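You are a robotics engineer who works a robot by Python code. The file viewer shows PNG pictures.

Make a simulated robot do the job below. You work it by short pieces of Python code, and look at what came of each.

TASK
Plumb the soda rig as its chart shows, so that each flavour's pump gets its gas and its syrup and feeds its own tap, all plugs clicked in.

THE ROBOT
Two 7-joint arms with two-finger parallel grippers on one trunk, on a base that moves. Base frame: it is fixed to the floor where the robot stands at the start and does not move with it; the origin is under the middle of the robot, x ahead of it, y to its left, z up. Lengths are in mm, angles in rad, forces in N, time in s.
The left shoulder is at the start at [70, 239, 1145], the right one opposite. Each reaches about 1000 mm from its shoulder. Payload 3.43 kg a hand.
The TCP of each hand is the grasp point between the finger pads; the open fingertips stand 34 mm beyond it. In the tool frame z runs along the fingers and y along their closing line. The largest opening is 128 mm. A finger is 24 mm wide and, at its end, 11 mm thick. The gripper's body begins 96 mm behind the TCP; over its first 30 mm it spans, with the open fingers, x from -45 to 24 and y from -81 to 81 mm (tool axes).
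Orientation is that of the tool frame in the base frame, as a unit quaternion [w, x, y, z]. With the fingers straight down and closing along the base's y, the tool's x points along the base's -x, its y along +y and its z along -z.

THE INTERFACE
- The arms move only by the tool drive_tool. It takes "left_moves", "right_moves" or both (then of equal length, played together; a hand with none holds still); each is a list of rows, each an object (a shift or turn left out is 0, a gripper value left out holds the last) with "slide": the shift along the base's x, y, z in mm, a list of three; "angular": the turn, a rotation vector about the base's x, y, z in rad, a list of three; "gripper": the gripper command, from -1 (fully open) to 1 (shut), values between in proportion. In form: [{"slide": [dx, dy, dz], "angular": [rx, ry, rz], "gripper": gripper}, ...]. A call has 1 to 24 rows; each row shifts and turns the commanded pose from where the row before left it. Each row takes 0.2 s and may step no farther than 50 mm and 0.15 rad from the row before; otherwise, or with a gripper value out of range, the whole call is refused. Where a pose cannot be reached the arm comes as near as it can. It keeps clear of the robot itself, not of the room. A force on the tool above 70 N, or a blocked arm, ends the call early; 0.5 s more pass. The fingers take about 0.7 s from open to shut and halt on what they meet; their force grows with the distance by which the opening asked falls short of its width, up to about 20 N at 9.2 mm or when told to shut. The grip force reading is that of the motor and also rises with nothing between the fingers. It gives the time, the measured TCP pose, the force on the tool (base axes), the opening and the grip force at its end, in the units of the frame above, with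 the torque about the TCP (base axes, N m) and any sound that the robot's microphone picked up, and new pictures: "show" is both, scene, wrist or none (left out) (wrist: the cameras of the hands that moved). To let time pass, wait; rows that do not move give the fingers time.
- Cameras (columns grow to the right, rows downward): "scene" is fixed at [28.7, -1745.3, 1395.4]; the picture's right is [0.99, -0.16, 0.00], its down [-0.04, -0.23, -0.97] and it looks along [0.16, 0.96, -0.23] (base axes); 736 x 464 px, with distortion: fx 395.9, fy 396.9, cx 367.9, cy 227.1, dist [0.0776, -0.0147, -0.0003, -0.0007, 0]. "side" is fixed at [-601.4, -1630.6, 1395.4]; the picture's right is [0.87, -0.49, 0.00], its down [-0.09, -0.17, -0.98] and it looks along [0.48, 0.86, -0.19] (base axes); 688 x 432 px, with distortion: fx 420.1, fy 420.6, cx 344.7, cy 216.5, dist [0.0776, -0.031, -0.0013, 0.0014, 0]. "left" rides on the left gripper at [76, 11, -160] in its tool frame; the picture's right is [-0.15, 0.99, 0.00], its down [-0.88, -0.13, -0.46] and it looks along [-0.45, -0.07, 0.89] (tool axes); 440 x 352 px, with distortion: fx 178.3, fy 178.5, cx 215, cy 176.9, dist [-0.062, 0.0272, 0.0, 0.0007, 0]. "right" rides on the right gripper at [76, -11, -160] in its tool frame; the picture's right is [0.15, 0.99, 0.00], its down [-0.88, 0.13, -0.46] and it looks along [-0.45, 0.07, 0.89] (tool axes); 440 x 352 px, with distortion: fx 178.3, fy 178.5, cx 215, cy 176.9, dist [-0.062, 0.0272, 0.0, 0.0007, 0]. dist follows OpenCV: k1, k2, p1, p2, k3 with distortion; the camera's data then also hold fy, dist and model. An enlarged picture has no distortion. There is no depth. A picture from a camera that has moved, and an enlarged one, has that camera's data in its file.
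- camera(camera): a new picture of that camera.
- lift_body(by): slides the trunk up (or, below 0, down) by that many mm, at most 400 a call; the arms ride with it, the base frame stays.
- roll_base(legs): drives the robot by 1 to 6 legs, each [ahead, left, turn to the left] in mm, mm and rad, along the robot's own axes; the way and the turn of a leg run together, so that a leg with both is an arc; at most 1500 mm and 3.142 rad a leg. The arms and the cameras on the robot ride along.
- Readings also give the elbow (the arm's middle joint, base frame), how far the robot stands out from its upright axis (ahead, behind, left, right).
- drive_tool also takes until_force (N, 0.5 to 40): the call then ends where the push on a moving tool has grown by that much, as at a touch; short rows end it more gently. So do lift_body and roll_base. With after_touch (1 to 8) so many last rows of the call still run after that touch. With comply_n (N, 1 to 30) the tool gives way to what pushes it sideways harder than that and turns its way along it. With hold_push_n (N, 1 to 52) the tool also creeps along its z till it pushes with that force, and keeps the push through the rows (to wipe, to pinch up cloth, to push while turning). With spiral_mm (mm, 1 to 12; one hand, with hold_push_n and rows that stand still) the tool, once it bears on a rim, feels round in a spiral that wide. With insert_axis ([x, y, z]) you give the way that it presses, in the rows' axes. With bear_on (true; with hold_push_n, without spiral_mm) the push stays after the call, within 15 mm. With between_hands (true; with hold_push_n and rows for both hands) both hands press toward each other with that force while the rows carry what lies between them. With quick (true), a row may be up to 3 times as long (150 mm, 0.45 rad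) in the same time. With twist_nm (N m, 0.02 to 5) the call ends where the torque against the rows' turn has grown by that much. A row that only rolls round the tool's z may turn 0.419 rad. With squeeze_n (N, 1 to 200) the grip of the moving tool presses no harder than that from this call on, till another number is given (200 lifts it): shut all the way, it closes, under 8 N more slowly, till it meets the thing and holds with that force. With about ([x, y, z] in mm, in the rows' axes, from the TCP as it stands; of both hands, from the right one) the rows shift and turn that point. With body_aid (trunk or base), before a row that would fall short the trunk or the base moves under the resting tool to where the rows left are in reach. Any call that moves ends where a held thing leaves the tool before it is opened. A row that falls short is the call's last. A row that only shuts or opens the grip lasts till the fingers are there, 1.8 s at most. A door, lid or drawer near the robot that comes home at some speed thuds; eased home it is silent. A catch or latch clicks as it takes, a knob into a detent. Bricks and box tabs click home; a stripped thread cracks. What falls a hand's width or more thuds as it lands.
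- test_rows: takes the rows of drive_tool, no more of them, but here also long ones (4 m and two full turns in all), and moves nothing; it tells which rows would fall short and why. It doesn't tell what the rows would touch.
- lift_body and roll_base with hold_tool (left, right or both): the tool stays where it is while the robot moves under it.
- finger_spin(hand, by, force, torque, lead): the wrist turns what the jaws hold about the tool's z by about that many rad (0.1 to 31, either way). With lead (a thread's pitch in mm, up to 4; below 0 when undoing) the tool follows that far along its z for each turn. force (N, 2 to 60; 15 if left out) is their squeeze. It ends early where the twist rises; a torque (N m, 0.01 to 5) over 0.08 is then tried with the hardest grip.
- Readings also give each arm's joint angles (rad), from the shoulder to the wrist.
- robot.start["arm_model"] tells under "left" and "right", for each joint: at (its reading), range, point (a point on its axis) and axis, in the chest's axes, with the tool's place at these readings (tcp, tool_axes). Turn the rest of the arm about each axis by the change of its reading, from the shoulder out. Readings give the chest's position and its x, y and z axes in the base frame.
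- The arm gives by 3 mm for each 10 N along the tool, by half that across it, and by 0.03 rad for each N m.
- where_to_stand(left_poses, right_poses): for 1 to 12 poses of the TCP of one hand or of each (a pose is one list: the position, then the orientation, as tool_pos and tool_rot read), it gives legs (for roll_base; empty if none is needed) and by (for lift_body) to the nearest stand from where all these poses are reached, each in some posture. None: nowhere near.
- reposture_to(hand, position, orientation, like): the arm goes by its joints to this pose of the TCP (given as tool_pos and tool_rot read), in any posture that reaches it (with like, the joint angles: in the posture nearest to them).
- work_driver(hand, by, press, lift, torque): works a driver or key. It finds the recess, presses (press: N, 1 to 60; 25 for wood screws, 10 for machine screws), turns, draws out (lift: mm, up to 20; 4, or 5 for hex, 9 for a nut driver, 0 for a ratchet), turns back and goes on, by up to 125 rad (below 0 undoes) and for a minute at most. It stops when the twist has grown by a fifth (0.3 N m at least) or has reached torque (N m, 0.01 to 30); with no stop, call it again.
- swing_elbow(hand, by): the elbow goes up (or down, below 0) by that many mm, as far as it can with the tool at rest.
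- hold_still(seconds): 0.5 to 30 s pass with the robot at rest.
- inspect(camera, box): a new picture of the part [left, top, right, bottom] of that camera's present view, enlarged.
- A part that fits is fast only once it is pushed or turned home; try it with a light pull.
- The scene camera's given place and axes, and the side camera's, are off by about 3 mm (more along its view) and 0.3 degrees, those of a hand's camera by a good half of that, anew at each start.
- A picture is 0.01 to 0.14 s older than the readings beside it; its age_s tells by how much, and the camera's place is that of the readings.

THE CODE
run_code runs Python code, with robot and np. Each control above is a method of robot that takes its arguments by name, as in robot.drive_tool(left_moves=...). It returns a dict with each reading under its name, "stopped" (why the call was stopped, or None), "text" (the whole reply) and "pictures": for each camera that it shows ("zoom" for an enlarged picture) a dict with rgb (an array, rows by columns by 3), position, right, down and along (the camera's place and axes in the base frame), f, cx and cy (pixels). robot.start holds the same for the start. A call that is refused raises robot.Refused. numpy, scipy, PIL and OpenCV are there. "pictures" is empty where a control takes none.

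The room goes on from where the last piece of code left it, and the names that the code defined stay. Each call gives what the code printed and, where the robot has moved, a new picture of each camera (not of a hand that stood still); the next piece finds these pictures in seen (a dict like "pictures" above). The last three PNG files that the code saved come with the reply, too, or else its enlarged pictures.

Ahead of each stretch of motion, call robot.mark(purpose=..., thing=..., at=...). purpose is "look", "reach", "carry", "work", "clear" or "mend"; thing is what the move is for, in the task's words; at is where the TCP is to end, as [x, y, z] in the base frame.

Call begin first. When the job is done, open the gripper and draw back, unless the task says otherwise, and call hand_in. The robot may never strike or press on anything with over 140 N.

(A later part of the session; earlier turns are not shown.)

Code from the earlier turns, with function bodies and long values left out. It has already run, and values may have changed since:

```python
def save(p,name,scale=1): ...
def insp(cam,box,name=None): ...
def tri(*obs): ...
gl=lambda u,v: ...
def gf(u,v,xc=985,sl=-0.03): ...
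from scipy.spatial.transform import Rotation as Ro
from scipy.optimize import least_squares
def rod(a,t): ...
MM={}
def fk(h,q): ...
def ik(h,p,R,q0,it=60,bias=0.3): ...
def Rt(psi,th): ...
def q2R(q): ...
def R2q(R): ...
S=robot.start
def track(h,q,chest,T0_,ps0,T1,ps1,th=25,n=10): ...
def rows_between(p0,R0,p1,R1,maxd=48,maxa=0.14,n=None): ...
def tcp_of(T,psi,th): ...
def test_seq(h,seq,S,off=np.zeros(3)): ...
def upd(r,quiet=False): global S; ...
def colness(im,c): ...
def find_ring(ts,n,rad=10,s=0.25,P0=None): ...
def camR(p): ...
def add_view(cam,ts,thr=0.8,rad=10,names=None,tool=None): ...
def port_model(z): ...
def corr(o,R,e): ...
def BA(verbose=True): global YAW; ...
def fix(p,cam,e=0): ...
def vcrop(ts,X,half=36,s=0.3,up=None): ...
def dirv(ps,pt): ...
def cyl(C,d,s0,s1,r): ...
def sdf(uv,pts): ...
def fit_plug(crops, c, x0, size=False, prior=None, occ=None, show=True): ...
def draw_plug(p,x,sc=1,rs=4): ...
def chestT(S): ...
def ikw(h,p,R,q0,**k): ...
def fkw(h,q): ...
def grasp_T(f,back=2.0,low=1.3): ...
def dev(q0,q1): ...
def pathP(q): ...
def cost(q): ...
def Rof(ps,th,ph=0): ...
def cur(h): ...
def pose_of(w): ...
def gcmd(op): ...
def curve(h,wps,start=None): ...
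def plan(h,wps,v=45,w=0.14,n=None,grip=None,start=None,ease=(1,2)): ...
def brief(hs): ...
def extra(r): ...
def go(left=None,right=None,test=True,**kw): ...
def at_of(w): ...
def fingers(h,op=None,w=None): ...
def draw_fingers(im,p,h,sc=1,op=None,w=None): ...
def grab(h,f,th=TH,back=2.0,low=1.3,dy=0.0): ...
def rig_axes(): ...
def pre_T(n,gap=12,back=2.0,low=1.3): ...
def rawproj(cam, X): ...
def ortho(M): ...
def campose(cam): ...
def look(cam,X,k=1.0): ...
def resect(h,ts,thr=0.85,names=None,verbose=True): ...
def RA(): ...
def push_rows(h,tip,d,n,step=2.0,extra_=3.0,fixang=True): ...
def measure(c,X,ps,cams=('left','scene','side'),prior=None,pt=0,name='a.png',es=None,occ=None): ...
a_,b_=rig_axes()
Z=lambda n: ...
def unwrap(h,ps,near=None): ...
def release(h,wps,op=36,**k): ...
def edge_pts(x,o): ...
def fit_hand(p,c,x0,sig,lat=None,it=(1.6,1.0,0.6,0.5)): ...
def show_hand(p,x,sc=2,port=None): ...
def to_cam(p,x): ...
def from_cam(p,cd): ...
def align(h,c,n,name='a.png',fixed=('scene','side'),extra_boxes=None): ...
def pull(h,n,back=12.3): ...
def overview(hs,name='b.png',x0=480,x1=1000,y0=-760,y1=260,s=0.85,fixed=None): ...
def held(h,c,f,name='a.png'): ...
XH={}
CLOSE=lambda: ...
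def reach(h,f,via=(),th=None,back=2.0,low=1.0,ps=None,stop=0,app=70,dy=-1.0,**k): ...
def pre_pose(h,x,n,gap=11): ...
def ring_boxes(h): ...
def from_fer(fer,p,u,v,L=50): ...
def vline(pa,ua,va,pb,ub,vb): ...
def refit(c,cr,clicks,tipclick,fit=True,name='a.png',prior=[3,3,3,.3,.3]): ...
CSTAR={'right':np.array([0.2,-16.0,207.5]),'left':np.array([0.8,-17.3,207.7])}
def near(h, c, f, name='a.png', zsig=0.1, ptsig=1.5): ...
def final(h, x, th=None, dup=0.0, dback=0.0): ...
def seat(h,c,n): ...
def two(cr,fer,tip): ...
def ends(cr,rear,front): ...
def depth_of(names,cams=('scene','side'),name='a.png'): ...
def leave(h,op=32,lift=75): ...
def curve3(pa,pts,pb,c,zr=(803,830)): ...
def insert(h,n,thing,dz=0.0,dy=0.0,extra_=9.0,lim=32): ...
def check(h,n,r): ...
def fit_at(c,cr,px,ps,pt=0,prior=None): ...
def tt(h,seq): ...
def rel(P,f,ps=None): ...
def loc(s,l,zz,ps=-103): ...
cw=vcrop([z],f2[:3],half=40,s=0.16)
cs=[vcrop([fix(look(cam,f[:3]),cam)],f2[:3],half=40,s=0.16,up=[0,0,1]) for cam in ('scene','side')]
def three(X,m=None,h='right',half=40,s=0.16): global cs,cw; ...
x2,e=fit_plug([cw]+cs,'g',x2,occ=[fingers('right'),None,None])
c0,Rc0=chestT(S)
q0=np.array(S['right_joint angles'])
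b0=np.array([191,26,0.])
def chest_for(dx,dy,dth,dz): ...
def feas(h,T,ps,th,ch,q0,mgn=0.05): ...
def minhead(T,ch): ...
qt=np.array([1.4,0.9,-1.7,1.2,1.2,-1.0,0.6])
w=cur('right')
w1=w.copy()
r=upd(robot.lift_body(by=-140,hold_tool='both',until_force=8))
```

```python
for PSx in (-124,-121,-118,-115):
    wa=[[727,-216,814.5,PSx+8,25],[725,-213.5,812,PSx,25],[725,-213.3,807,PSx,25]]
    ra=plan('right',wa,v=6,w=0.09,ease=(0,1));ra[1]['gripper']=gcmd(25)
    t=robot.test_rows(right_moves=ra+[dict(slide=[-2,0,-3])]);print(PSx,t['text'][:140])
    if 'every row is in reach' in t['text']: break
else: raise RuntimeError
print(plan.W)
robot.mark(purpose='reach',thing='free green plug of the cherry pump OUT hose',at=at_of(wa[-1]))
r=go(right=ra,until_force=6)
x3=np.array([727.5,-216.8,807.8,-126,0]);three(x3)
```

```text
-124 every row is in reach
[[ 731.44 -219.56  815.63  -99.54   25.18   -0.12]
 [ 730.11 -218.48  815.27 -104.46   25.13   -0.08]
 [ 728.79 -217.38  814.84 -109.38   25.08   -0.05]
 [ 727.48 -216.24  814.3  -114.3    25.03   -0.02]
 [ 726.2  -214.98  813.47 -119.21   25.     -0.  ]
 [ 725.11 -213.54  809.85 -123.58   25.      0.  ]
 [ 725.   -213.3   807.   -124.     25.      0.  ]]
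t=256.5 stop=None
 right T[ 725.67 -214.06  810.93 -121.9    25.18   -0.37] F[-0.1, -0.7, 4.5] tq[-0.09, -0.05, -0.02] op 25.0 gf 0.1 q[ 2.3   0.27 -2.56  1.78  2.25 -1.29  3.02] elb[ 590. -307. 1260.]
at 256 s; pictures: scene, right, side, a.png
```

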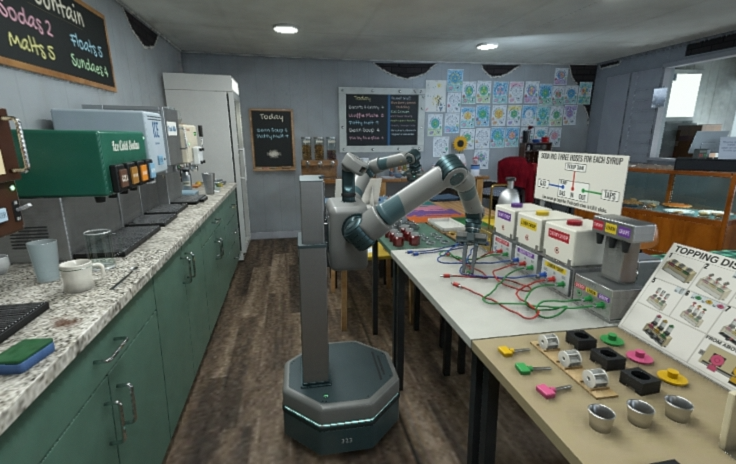

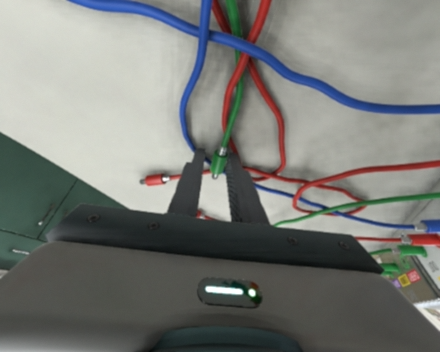

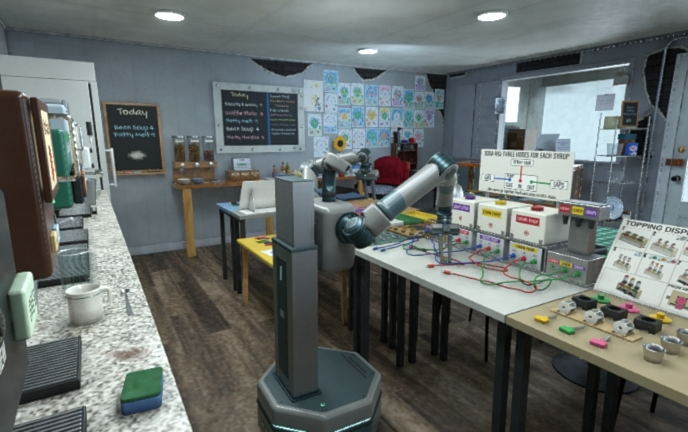

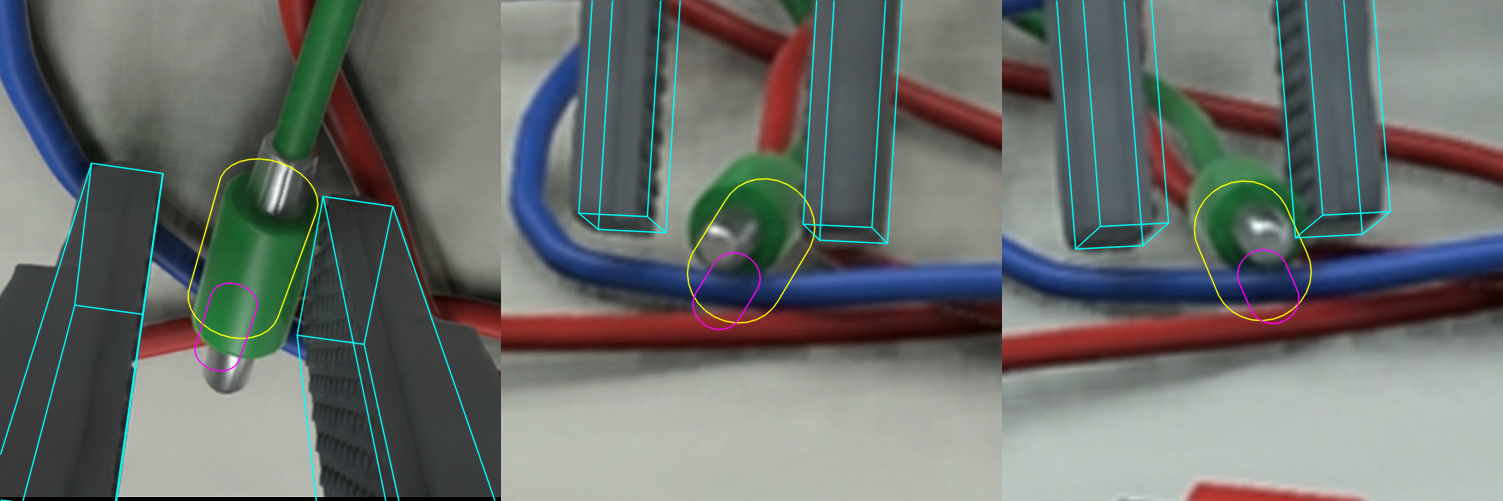

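```python
x4=two([cw]+cs,[(289,150),(783-501,170),(1228-1002,168)],[(225,378),(722-501,250),(1273-1002,243)])
x4,e=fit_plug([cw]+cs,'g',x4,occ=[fingers('right'),fingers('right'),fingers('right')]);print(x4,e)
w=cur('right');print('rel T',rel(x4[:3],w,w[3]),w)
save(np.hstack([draw_plug(p,x4) for p in [cw]+cs]),'a.png')
z=near.z;print('cam frame',to_cam(z,x4[:5]),CSTAR['right'])
```

```text
[ 729.91 -213.77  814.29 -125.13    3.42] len 50.6 [0.22, 0.64, 0.66] [0.71, 0.53, 0.2]
[ 730.19 -213.95  813.82 -124.77   11.42    7.8    25.7 ] 0.3798464018049894
rel T [[ -2.5   3.8 813.8]] [ 725.67 -214.06  810.93 -121.9    25.18   -0.37]
cam frame (array([  4.18, -17.34, 202.24]), array([-0.19,  0.74,  0.65])) [  0.2 -16.  207.5]
at 256 s; pictures: a.png
```

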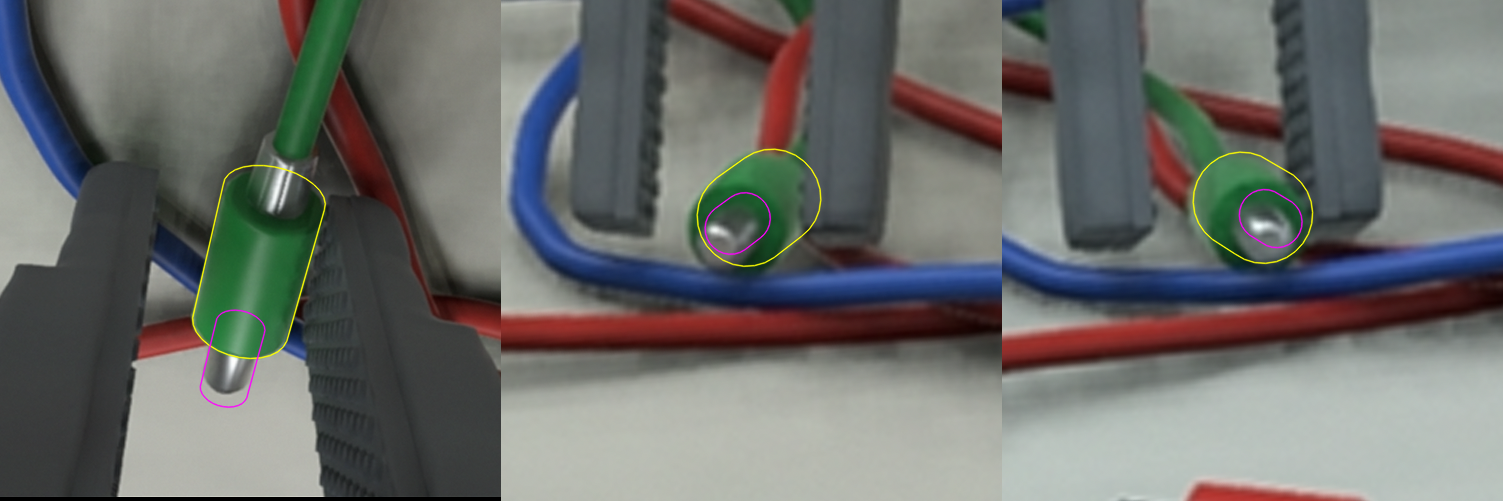

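```python
w=cur('right');w1=w.copy();d=dirv(w[3],0);l=np.array([-d[1],d[0],0])
w1[:3]+=-4*d+1.5*l+[0,0,3.2];w1[4]+=3.5;w1[3]+=1.0
robot.mark(purpose='reach',thing='free green plug of the cherry pump OUT hose',at=at_of(w1))
rows=plan('right',[w1],v=6,ease=(0,0))+CLOSE();print(rows)
r=go(right=rows)
xh=held('right','g',np.r_[x4[:3]-[2,-1,0],x4[3],6.5],name='b.png')
three(xh)
```

```text
[{'slide': [2.064, 2.157, 1.139], 'angular': [-0.02589, 0.01596, 0.00869]}, {'slide': [2.06, 2.17, 1.12], 'angular': [-0.02625, 0.01587, 0.00876]}, {'slide': [0, 0, 0]}, {'gripper': 1.0}]
['left_mean force: [0.27, 0.17, -0.13]', 'right_mean force: [0.27, -0.73, 0.89]']
t=257.8 stop=None
 right T[ 729.16 -212.33  812.51 -121.18   28.82   -0.3 ] F[0.0, -1.2, 1.3] tq[-0.03, -0.04, 0.0] op 15.0 gf 19.9 q[ 2.28  0.22 -2.56  1.75  2.26 -1.35  3.  ] elb[ 597. -290. 1255.]
held [ 726.52 -215.49  813.81 -122.35   10.57] [  0.41 -16.93 207.64] rms 0.76 vs T [ 4.07 -0.63  1.3 ]
at 258 s; pictures: scene, right, side, b.png, a.png
```

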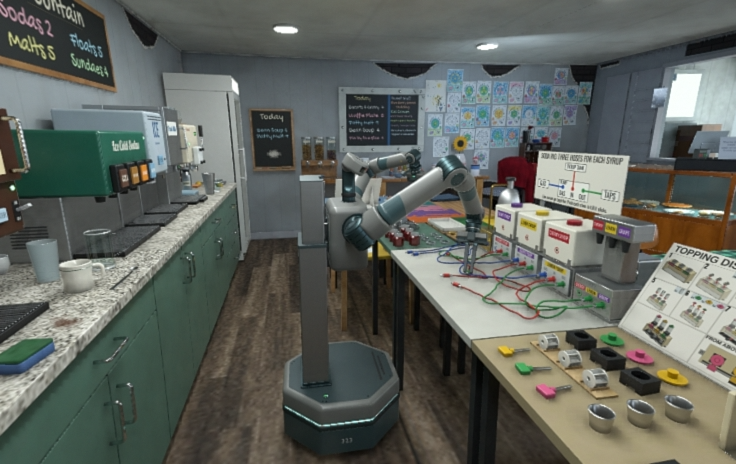

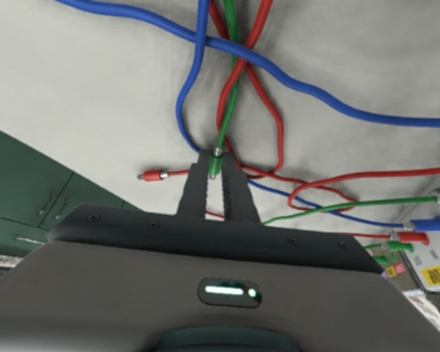

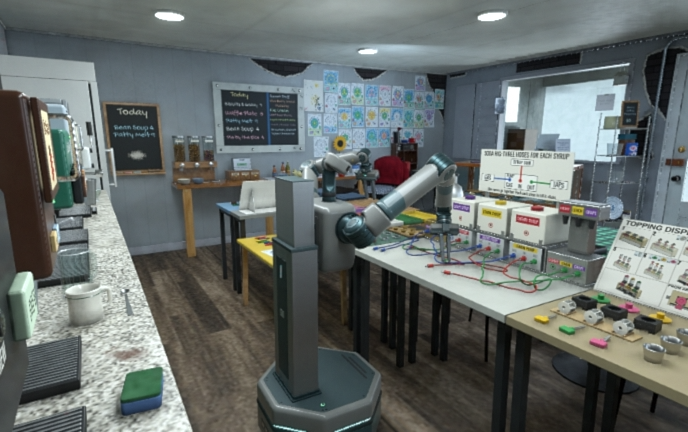

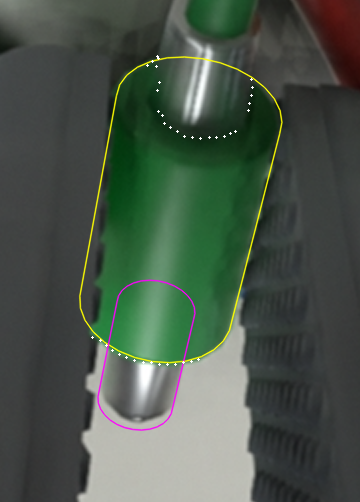

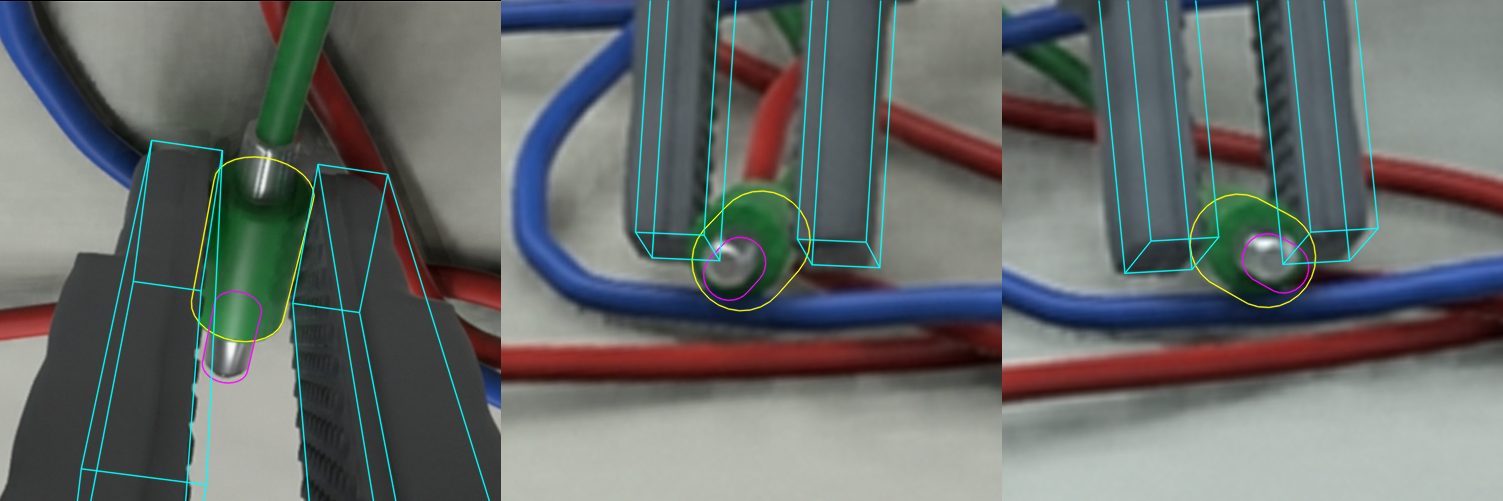

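```python
X=np.array([770,0,808.])
c3=[vcrop([fix(look(cam,X,1.0),cam),fix(look(cam,X+[50,-100,0],1.0),cam),fix(look(cam,X+[-30,80,0],1.0),cam)],X,half=130,s=0.25,up=[0,0,1]) for cam in ('scene','side')]
save(np.vstack([p['rgb'][300:750] for p in c3]),'a.png',1.3)
overview(['right'],name='b.png',x0=600,x1=980,y0=-400,y1=200,s=0.6)
print(tri((fix(look('scene',[1000,-570,1080],1.5),'scene'),0,0)) if 0 else '')
save(insp('side',[520,180,640,290]),'c.png',1.5)
```

```text
at 258 s; pictures: a.png, b.png, c.png
```

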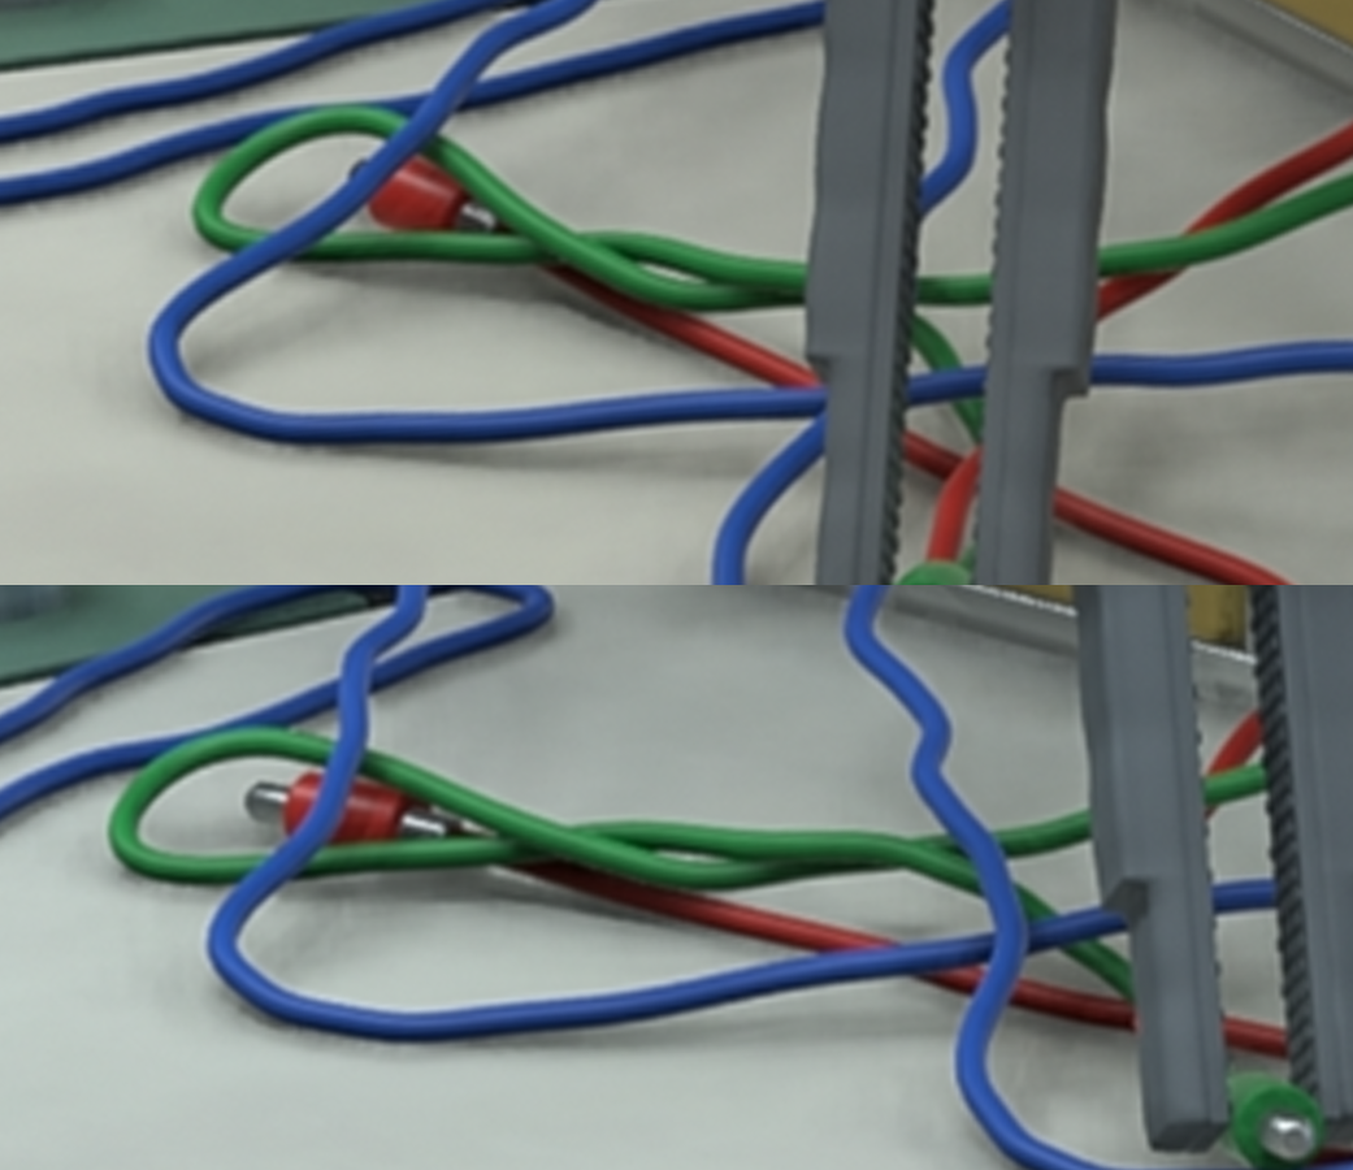

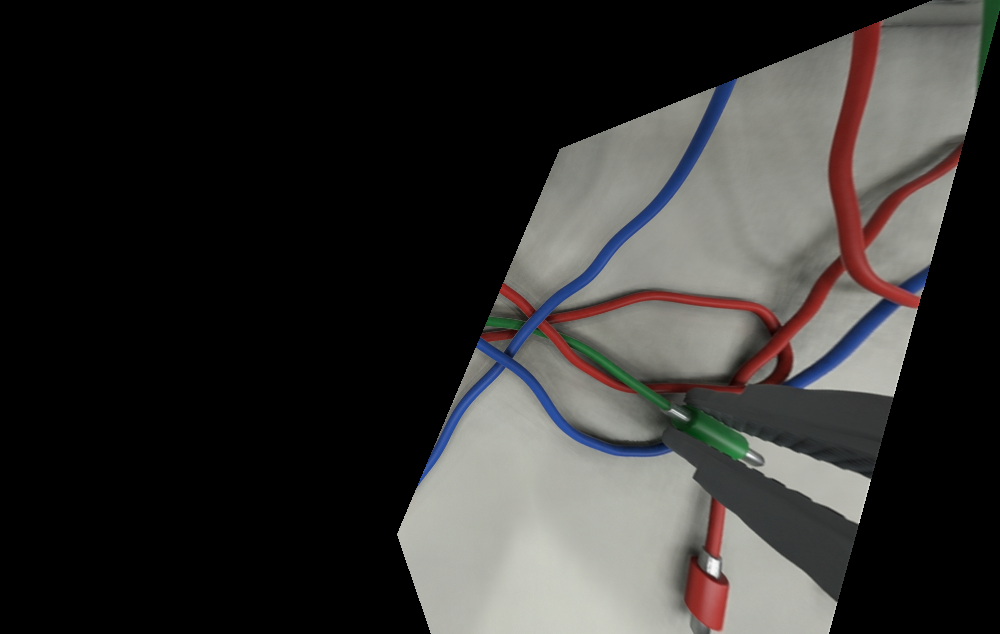

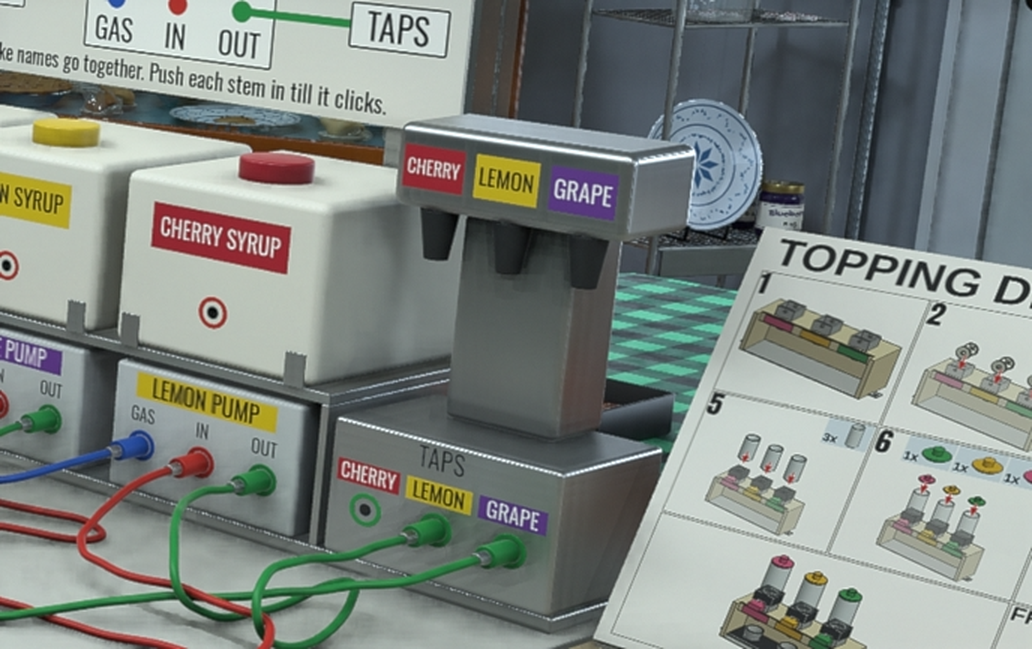

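```python
wp=pre_pose('right',XH['right'],'tapC');print(wp)
w=cur('right');lift=w.copy();lift[:3]+=[3,-8,35];lift[3]+=8
mid=[845,-425,915,-45,21]
rows=plan('right',[lift,[775,-300,900,-85,24],mid],v=32,w=0.12);print(len(rows))
robot.mark(purpose='carry',thing='green plug to the CHERRY tap port',at=at_of(wp))
r=go(right=rows)
ps_=insp('side',[385,228,565,308]);pc_=insp('scene',[430,245,570,325])
save(ps_,'b.png',1.6);save(pc_,'c.png',1.5)
```

```text
[ 935.02 -568.93  849.04    1.7    18.25]
13
t=261.7 stop=None
 right T[ 843.01 -423.61  913.85  -44.71   20.98   -0.1 ] F[-0.2, 0.7, -0.2] tq[0.01, -0.02, 0.0] op 15.0 gf 19.9 q[ 2.24  0.93 -2.11  1.7   1.58 -1.5   1.46] elb[ 490. -541. 1164.]
at 262 s; pictures: scene, right, side, b.png, c.png
```

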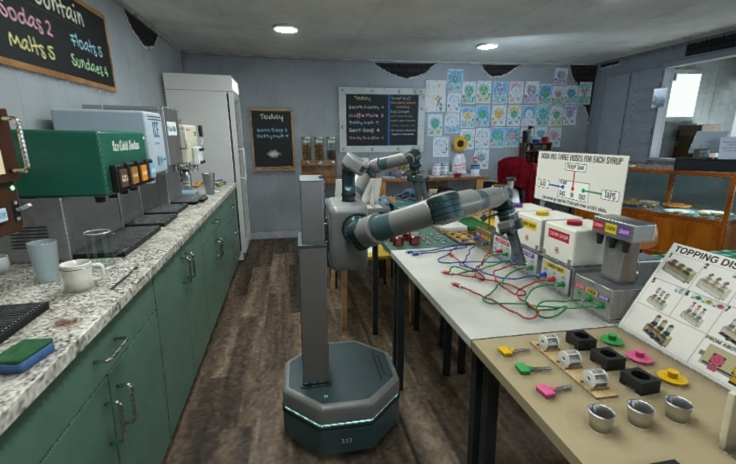

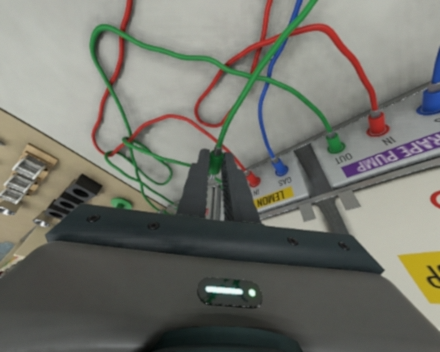

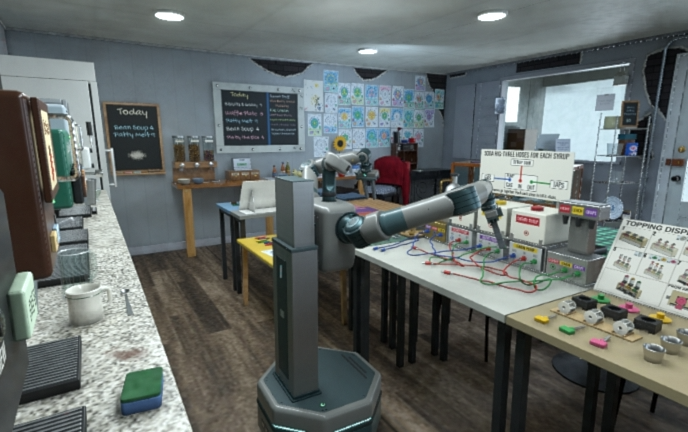

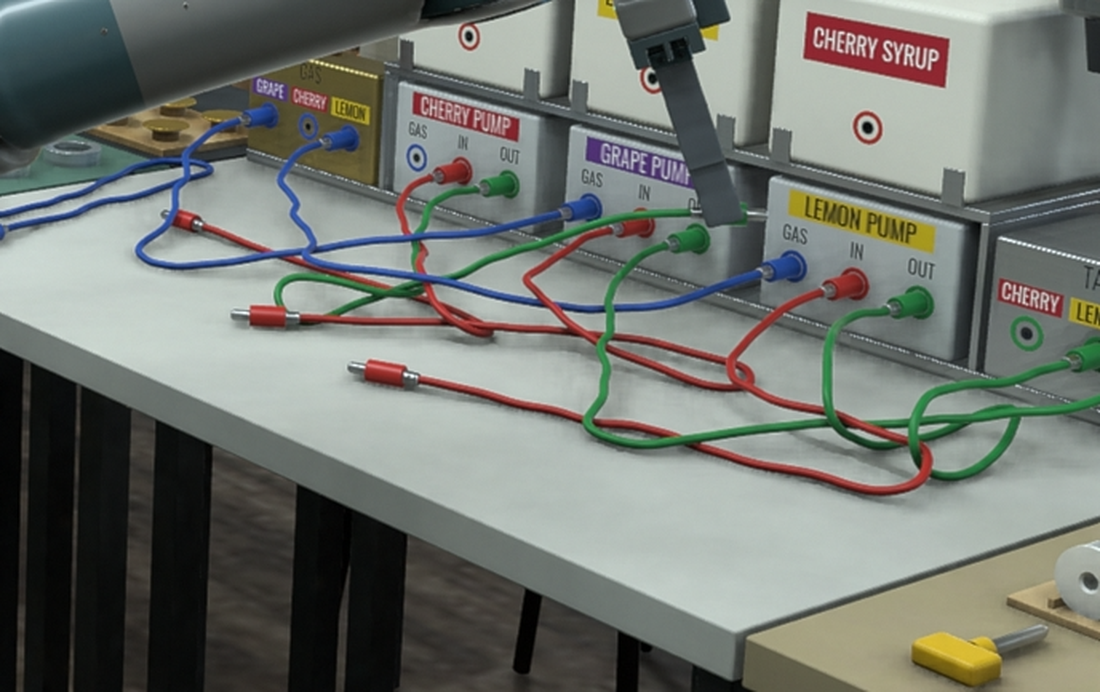

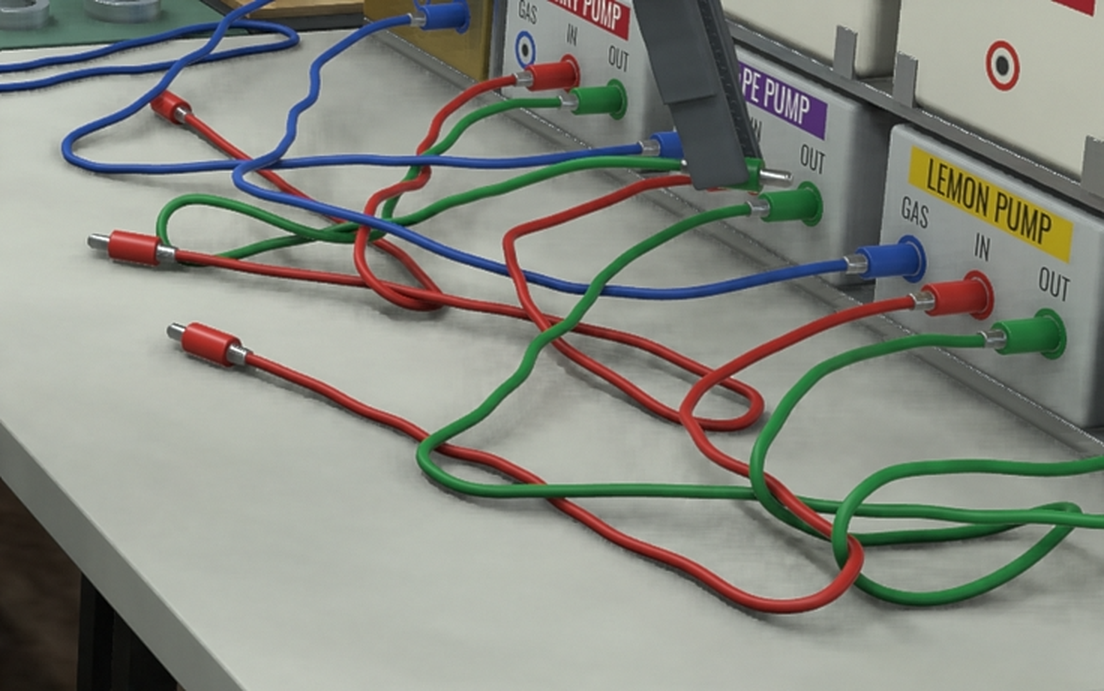

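```python
rows=plan('right',[[865,-520,900,-18,19],[*(wp[:3]-a_*45+[0,0,18]),-2,wp[4]],wp],v=28,w=0.12);print(len(rows))
r=go(right=rows)
print(ring_boxes('right'))
x=align('right','g','tapC',extra_boxes=ring_boxes('right'))
```

```text
10
t=264.2 stop=None
 right T[ 936.21 -569.78  849.7     1.59   18.19    0.21] F[-0.9, 0.8, -0.7] tq[0.07, 0.03, -0.05] op 15.0 gf 19.8 q[ 1.97  0.96 -2.02  1.03  1.83 -1.27 -0.02] elb[ 513. -545. 1094.]
[]
resect [] [0. 0. 0.] [0. 0. 0.] rms None
carried [-13.44  -1.69   1.64] [ 0.5  -0.11] | refit tip [-13.83  -1.5    1.2 ] [ 0.89 -0.97] rms 0.58
at 264 s; pictures: scene, right, side, a.png
```

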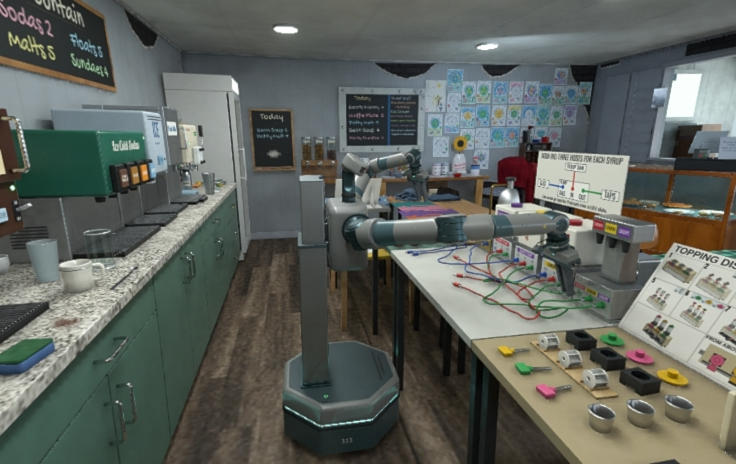

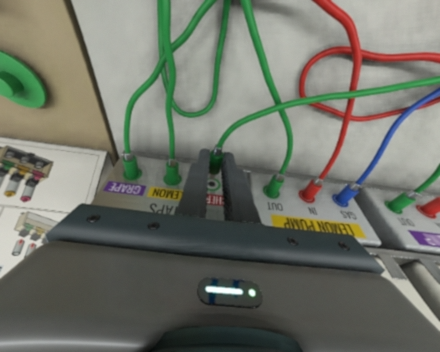

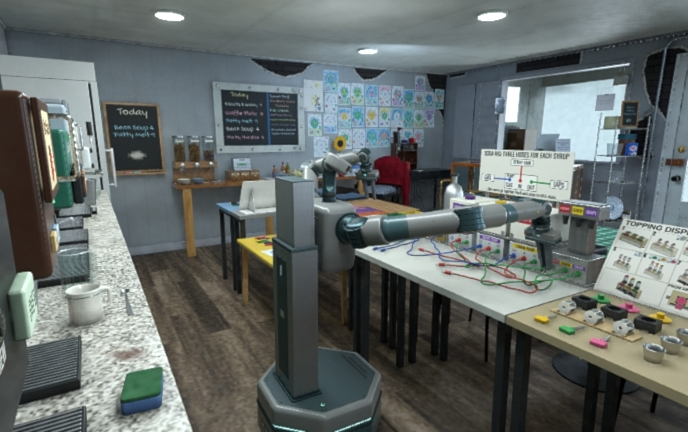

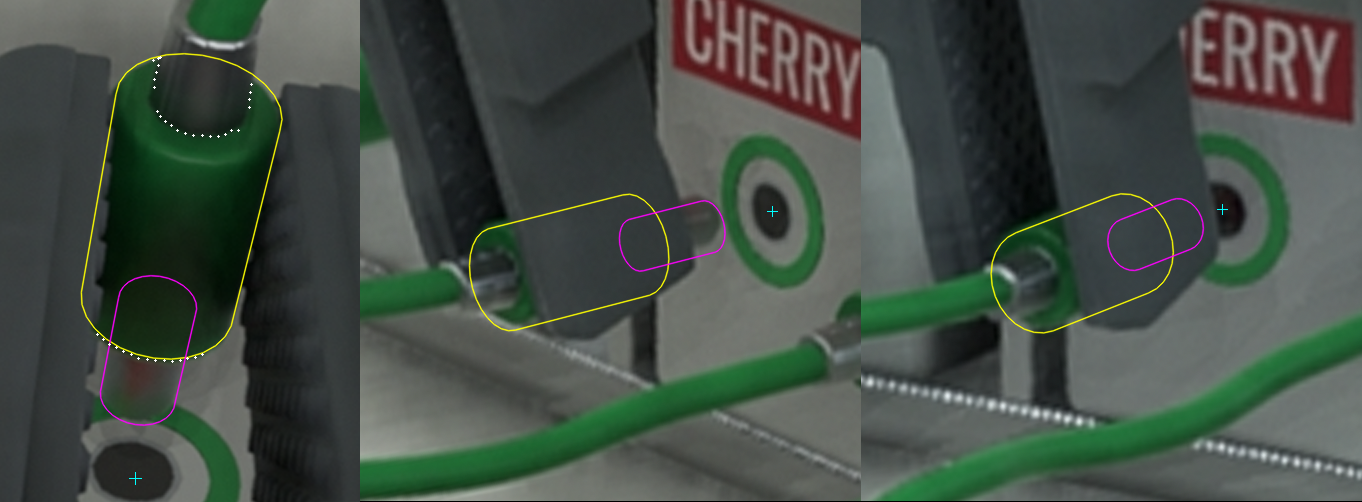

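```python
align.d=dirv(0.9,-1.8)
r=insert('right','tapC','green plug into the CHERRY tap port',dz=0.0,dy=0.3,extra_=8.5)
save(seat('right','g','tapC'),'a.png')
```

```text
['heard: snap']
t=267.1 stop=None
 right T[ 963.29 -566.57  847.63    2.27   18.89    0.32] F[-20.5, 4.1, 1.3] tq[0.15, 0.42, -0.06] op 14.9 gf 20.1 q[ 1.9   0.88 -1.98  0.87  1.86 -1.27 -0.1 ] elb[ 540. -525. 1086.]
moved [27.17  2.4  -2.07] need 27.8
t=268.2 stop=None
 right T[ 963.34 -567.17  846.23    2.22   20.39   -0.05] F[5.6, -0.2, -2.0] tq[0.01, -0.1, -0.14] op 14.9 gf 20.2 q[ 1.94  0.92 -2.01  0.95  1.85 -1.23 -0.06] elb[ 531. -532. 1091.]
pull 5.6 N, moved [ 0.03 -0.6  -1.4 ]
HOLDS ['tapG', 'Gout', 'Ggas', 'Cout', 'Cin', 'gasG', 'Lin', 'Lgas', 'tapL', 'Lout', 'gasL', 'Gin', 'tapC']
tapC front face rel [ 0.25 -0.97 -0.01] [ 1.59 -0.06]
at 268 s; pictures: scene, right, side, a.png
```

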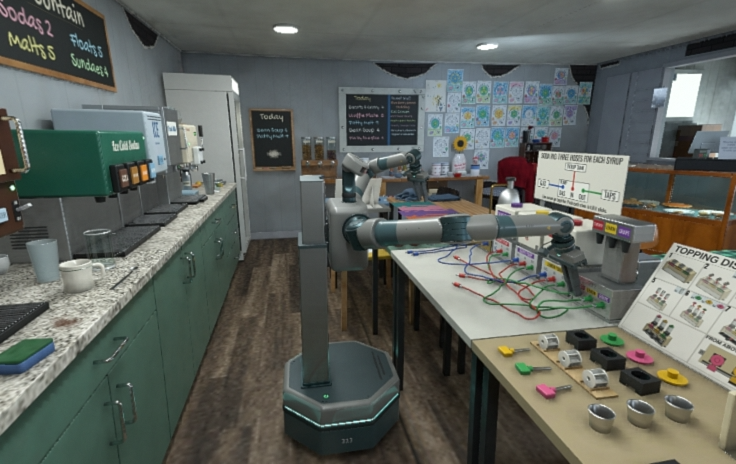

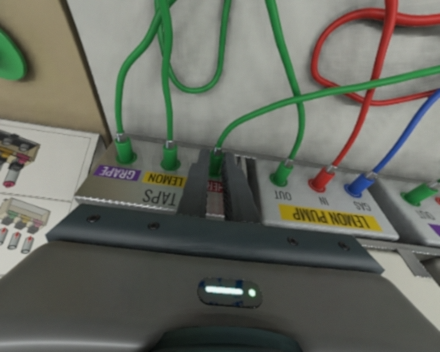

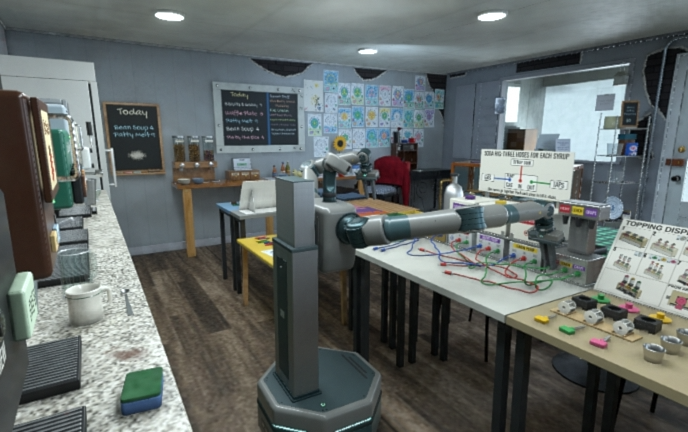

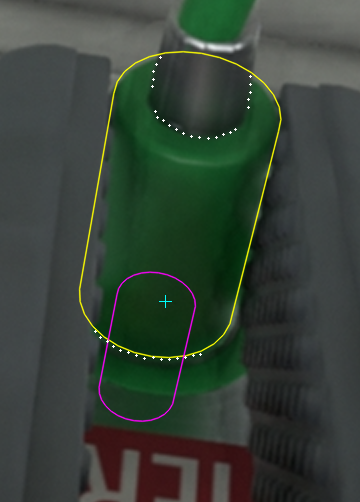

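```python
ps_=insp('side',[385,228,565,308]);pc_=insp('scene',[430,245,570,325])
save(ps_,'b.png',1.6);save(pc_,'c.png',1.5)
```

```text
at 268 s; pictures: b.png, c.png
```

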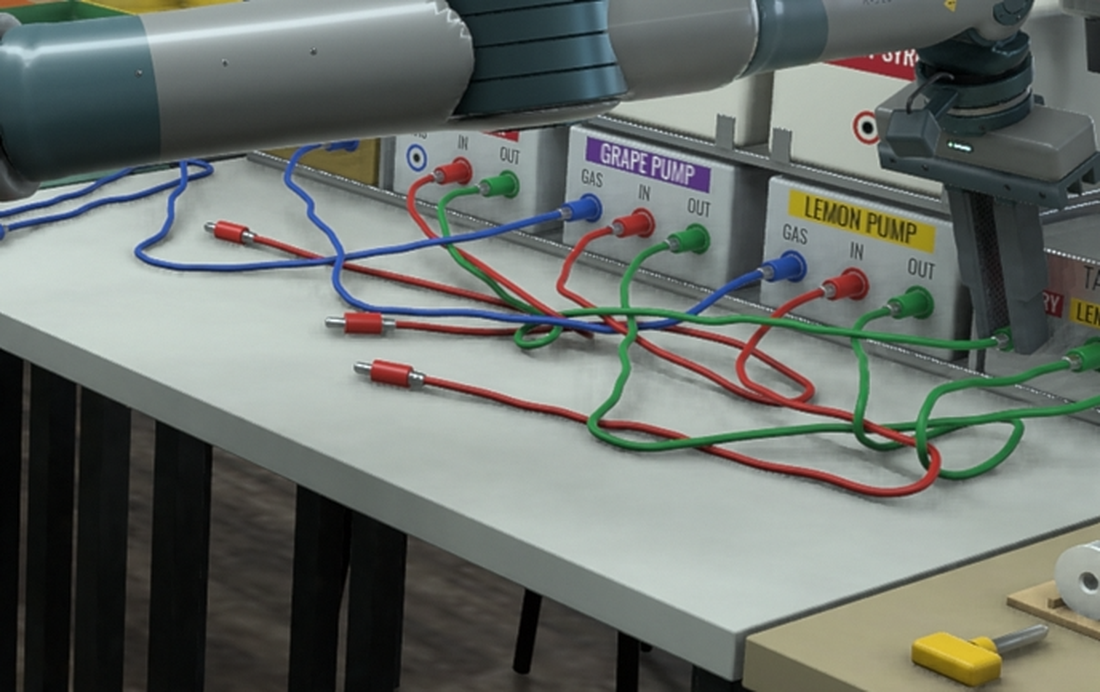

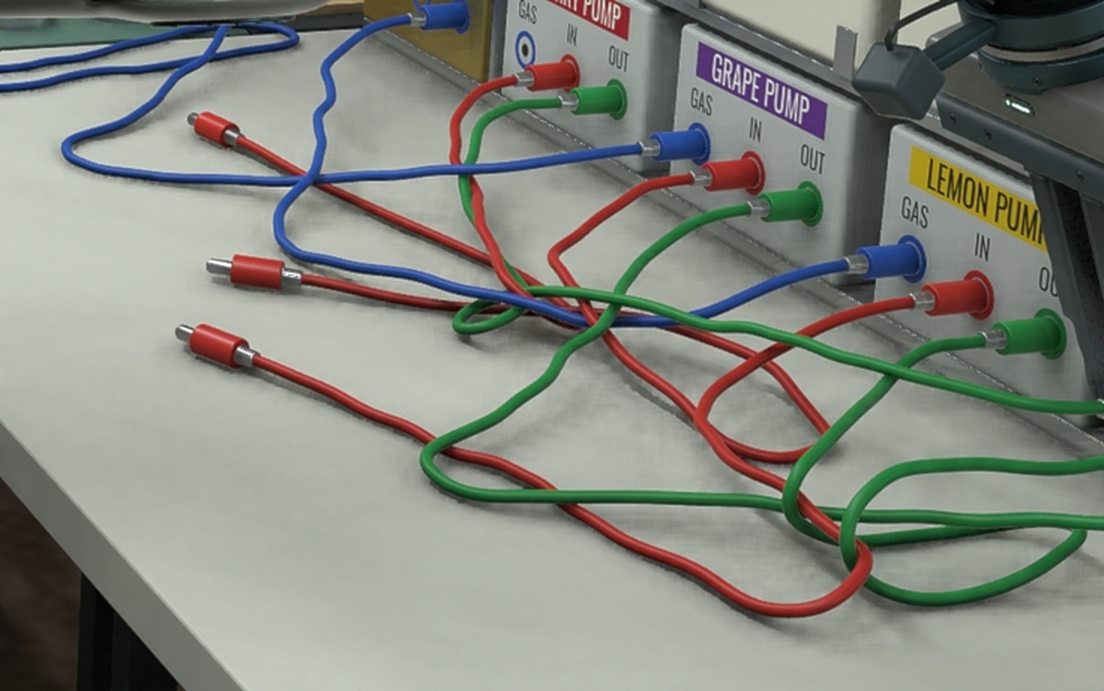

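```python
A_=fix(ps_,'side');B_=fix(pc_,'scene');FR={};ims=[]
for nm,pa,pb,ps in (('R3b',(390,373),(215,343),115),('R2b',(364,323),(257,271),140),('R1a',(231,233),(213,128),110)):
    X,e=tri((A_,pa[0]/1.6,pa[1]/1.6),(B_,pb[0]/1.5,pb[1]/1.5))
    FR[nm]=measure('r',X,ps,cams=('scene','side'),prior=[0,0,0,0,0.5]);ims.append(np.vstack([draw_plug(p,FR[nm]) for p in measure.cr]))
save(np.hstack(ims),'a.png')
ch=chestT(S);q=np.array(S['right_joint angles'])
for nm in FR:
    for dz in (0,70,140):
        ch=(chestT(S)[0]+[0,0,dz],chestT(S)[1]);g=FR[nm]
        out=[]
        for zz,th in ((807,25),(880,22)):
            e,qq=feas('right',[g[0],g[1],zz],g[3],th,ch,np.array([2.0,1.0,-2.0,2.0,0.9,-1.6,-1.0]));out.append((round(e,1),qq.round(2)))
        print(nm,dz,out)
```

```text
fit [ 630.87 -331.2   807.7   110.71   -2.19] 0.17
fit [ 692.16 -233.41  807.47  146.42   -0.19] 0.17
fit [765.77   6.01 807.5   98.53  -1.84] 0.17
R3b 0 [(np.float64(0.0), array([ 1.94,  1.34, -1.86,  2.01,  2.09, -1.47, -1.29])), (np.float64(0.0), array([ 2.05,  1.3 , -1.78,  1.99,  2.15, -1.62, -1.2 ]))]
R3b 70 [(np.float64(0.0), array([ 1.82,  1.34, -1.93,  2.01,  2.  , -1.33, -1.35])), (np.float64(0.0), array([ 1.96,  1.33, -1.86,  2.04,  2.05, -1.48, -1.25]))]
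R3b 140 [(np.float64(0.0), array([ 1.69,  1.32, -1.97,  1.99,  1.93, -1.19, -1.4 ])), (np.float64(0.0), array([ 1.85,  1.33, -1.93,  2.05,  1.96, -1.34, -1.29]))]
R2b 0 [(np.float64(0.0), array([ 1.82,  0.92, -1.79,  1.79,  2.14, -1.58, -1.71])), (np.float64(0.0), array([ 1.86,  0.91, -1.64,  1.78,  2.17, -1.72, -1.62]))]
R2b 70 [(np.float64(0.0), array([ 1.72,  0.91, -1.84,  1.79,  2.06, -1.47, -1.75])), (np.float64(0.0), array([ 1.81,  0.92, -1.75,  1.83,  2.09, -1.59, -1.67]))]
R2b 140 [(np.float64(0.0), array([ 1.64,  0.89, -1.93,  1.77,  2.  , -1.34, -1.8 ])), (np.float64(0.0), array([ 1.74,  0.92, -1.84,  1.84,  2.02, -1.46, -1.71]))]
R1a 0 [(np.float64(0.0), array([ 1.58,  0.57, -1.45,  1.8 ,  1.81, -1.31, -0.51])), (np.float64(0.0), array([ 1.7 ,  0.53, -1.41,  1.75,  1.9 , -1.43, -0.47]))]
R1a 70 [(np.float64(0.0), array([ 1.47,  0.57, -1.48,  1.8 ,  1.71, -1.24, -0.53])), (np.float64(0.0), array([ 1.58,  0.54, -1.42,  1.79,  1.78, -1.38, -0.47]))]
R1a 140 [(np.float64(0.0), array([ 1.44,  0.56, -1.63,  1.78,  1.67, -1.09, -0.57])), (np.float64(0.0), array([ 1.42,  0.54, -1.39,  1.8 ,  1.64, -1.36, -0.48]))]
at 268 s; pictures: a.png
```

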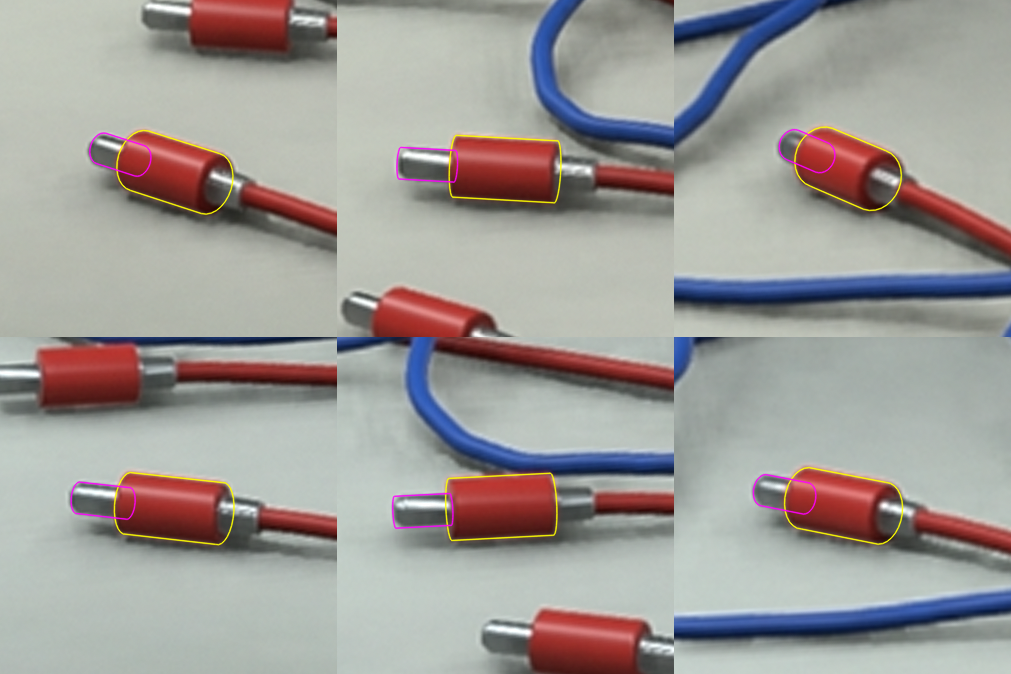

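```python
f=FR['R3b'].copy();f[4]=0;f[2]=807.6
o,up=leave('right',32)
rows=reach('right',f,via=[up,[790,-490,925,45,22]],ps=f[3],th=25,stop=24,app=50,w=0.148)
print(len(rows),plan.end)
robot.mark(purpose='reach',thing='red plug of the lemon pump IN hose',at=reach.at)
r=go(right=o+rows)
x=near('right','r',f)
```

```text
17 [ 636.1  -342.21  828.35  110.71   25.      0.  ]
t=273.8 stop=None
 right T[ 633.54 -342.44  829.46  110.92   24.5     0.04] F[0.7, 1.2, -0.4] tq[-0.01, 0.02, 0.03] op 31.9 gf 0.1 q[ 2.04  1.33 -1.92  1.98  2.13 -1.52 -1.31] elb[ 380. -620. 1051.]
near [ 631.43 -331.5   807.59  117.44   -0.69] 0.1 shift [ 0.56 -0.3  -0.01  6.73 -0.69]
at 274 s; pictures: scene, right, side, a.png
```

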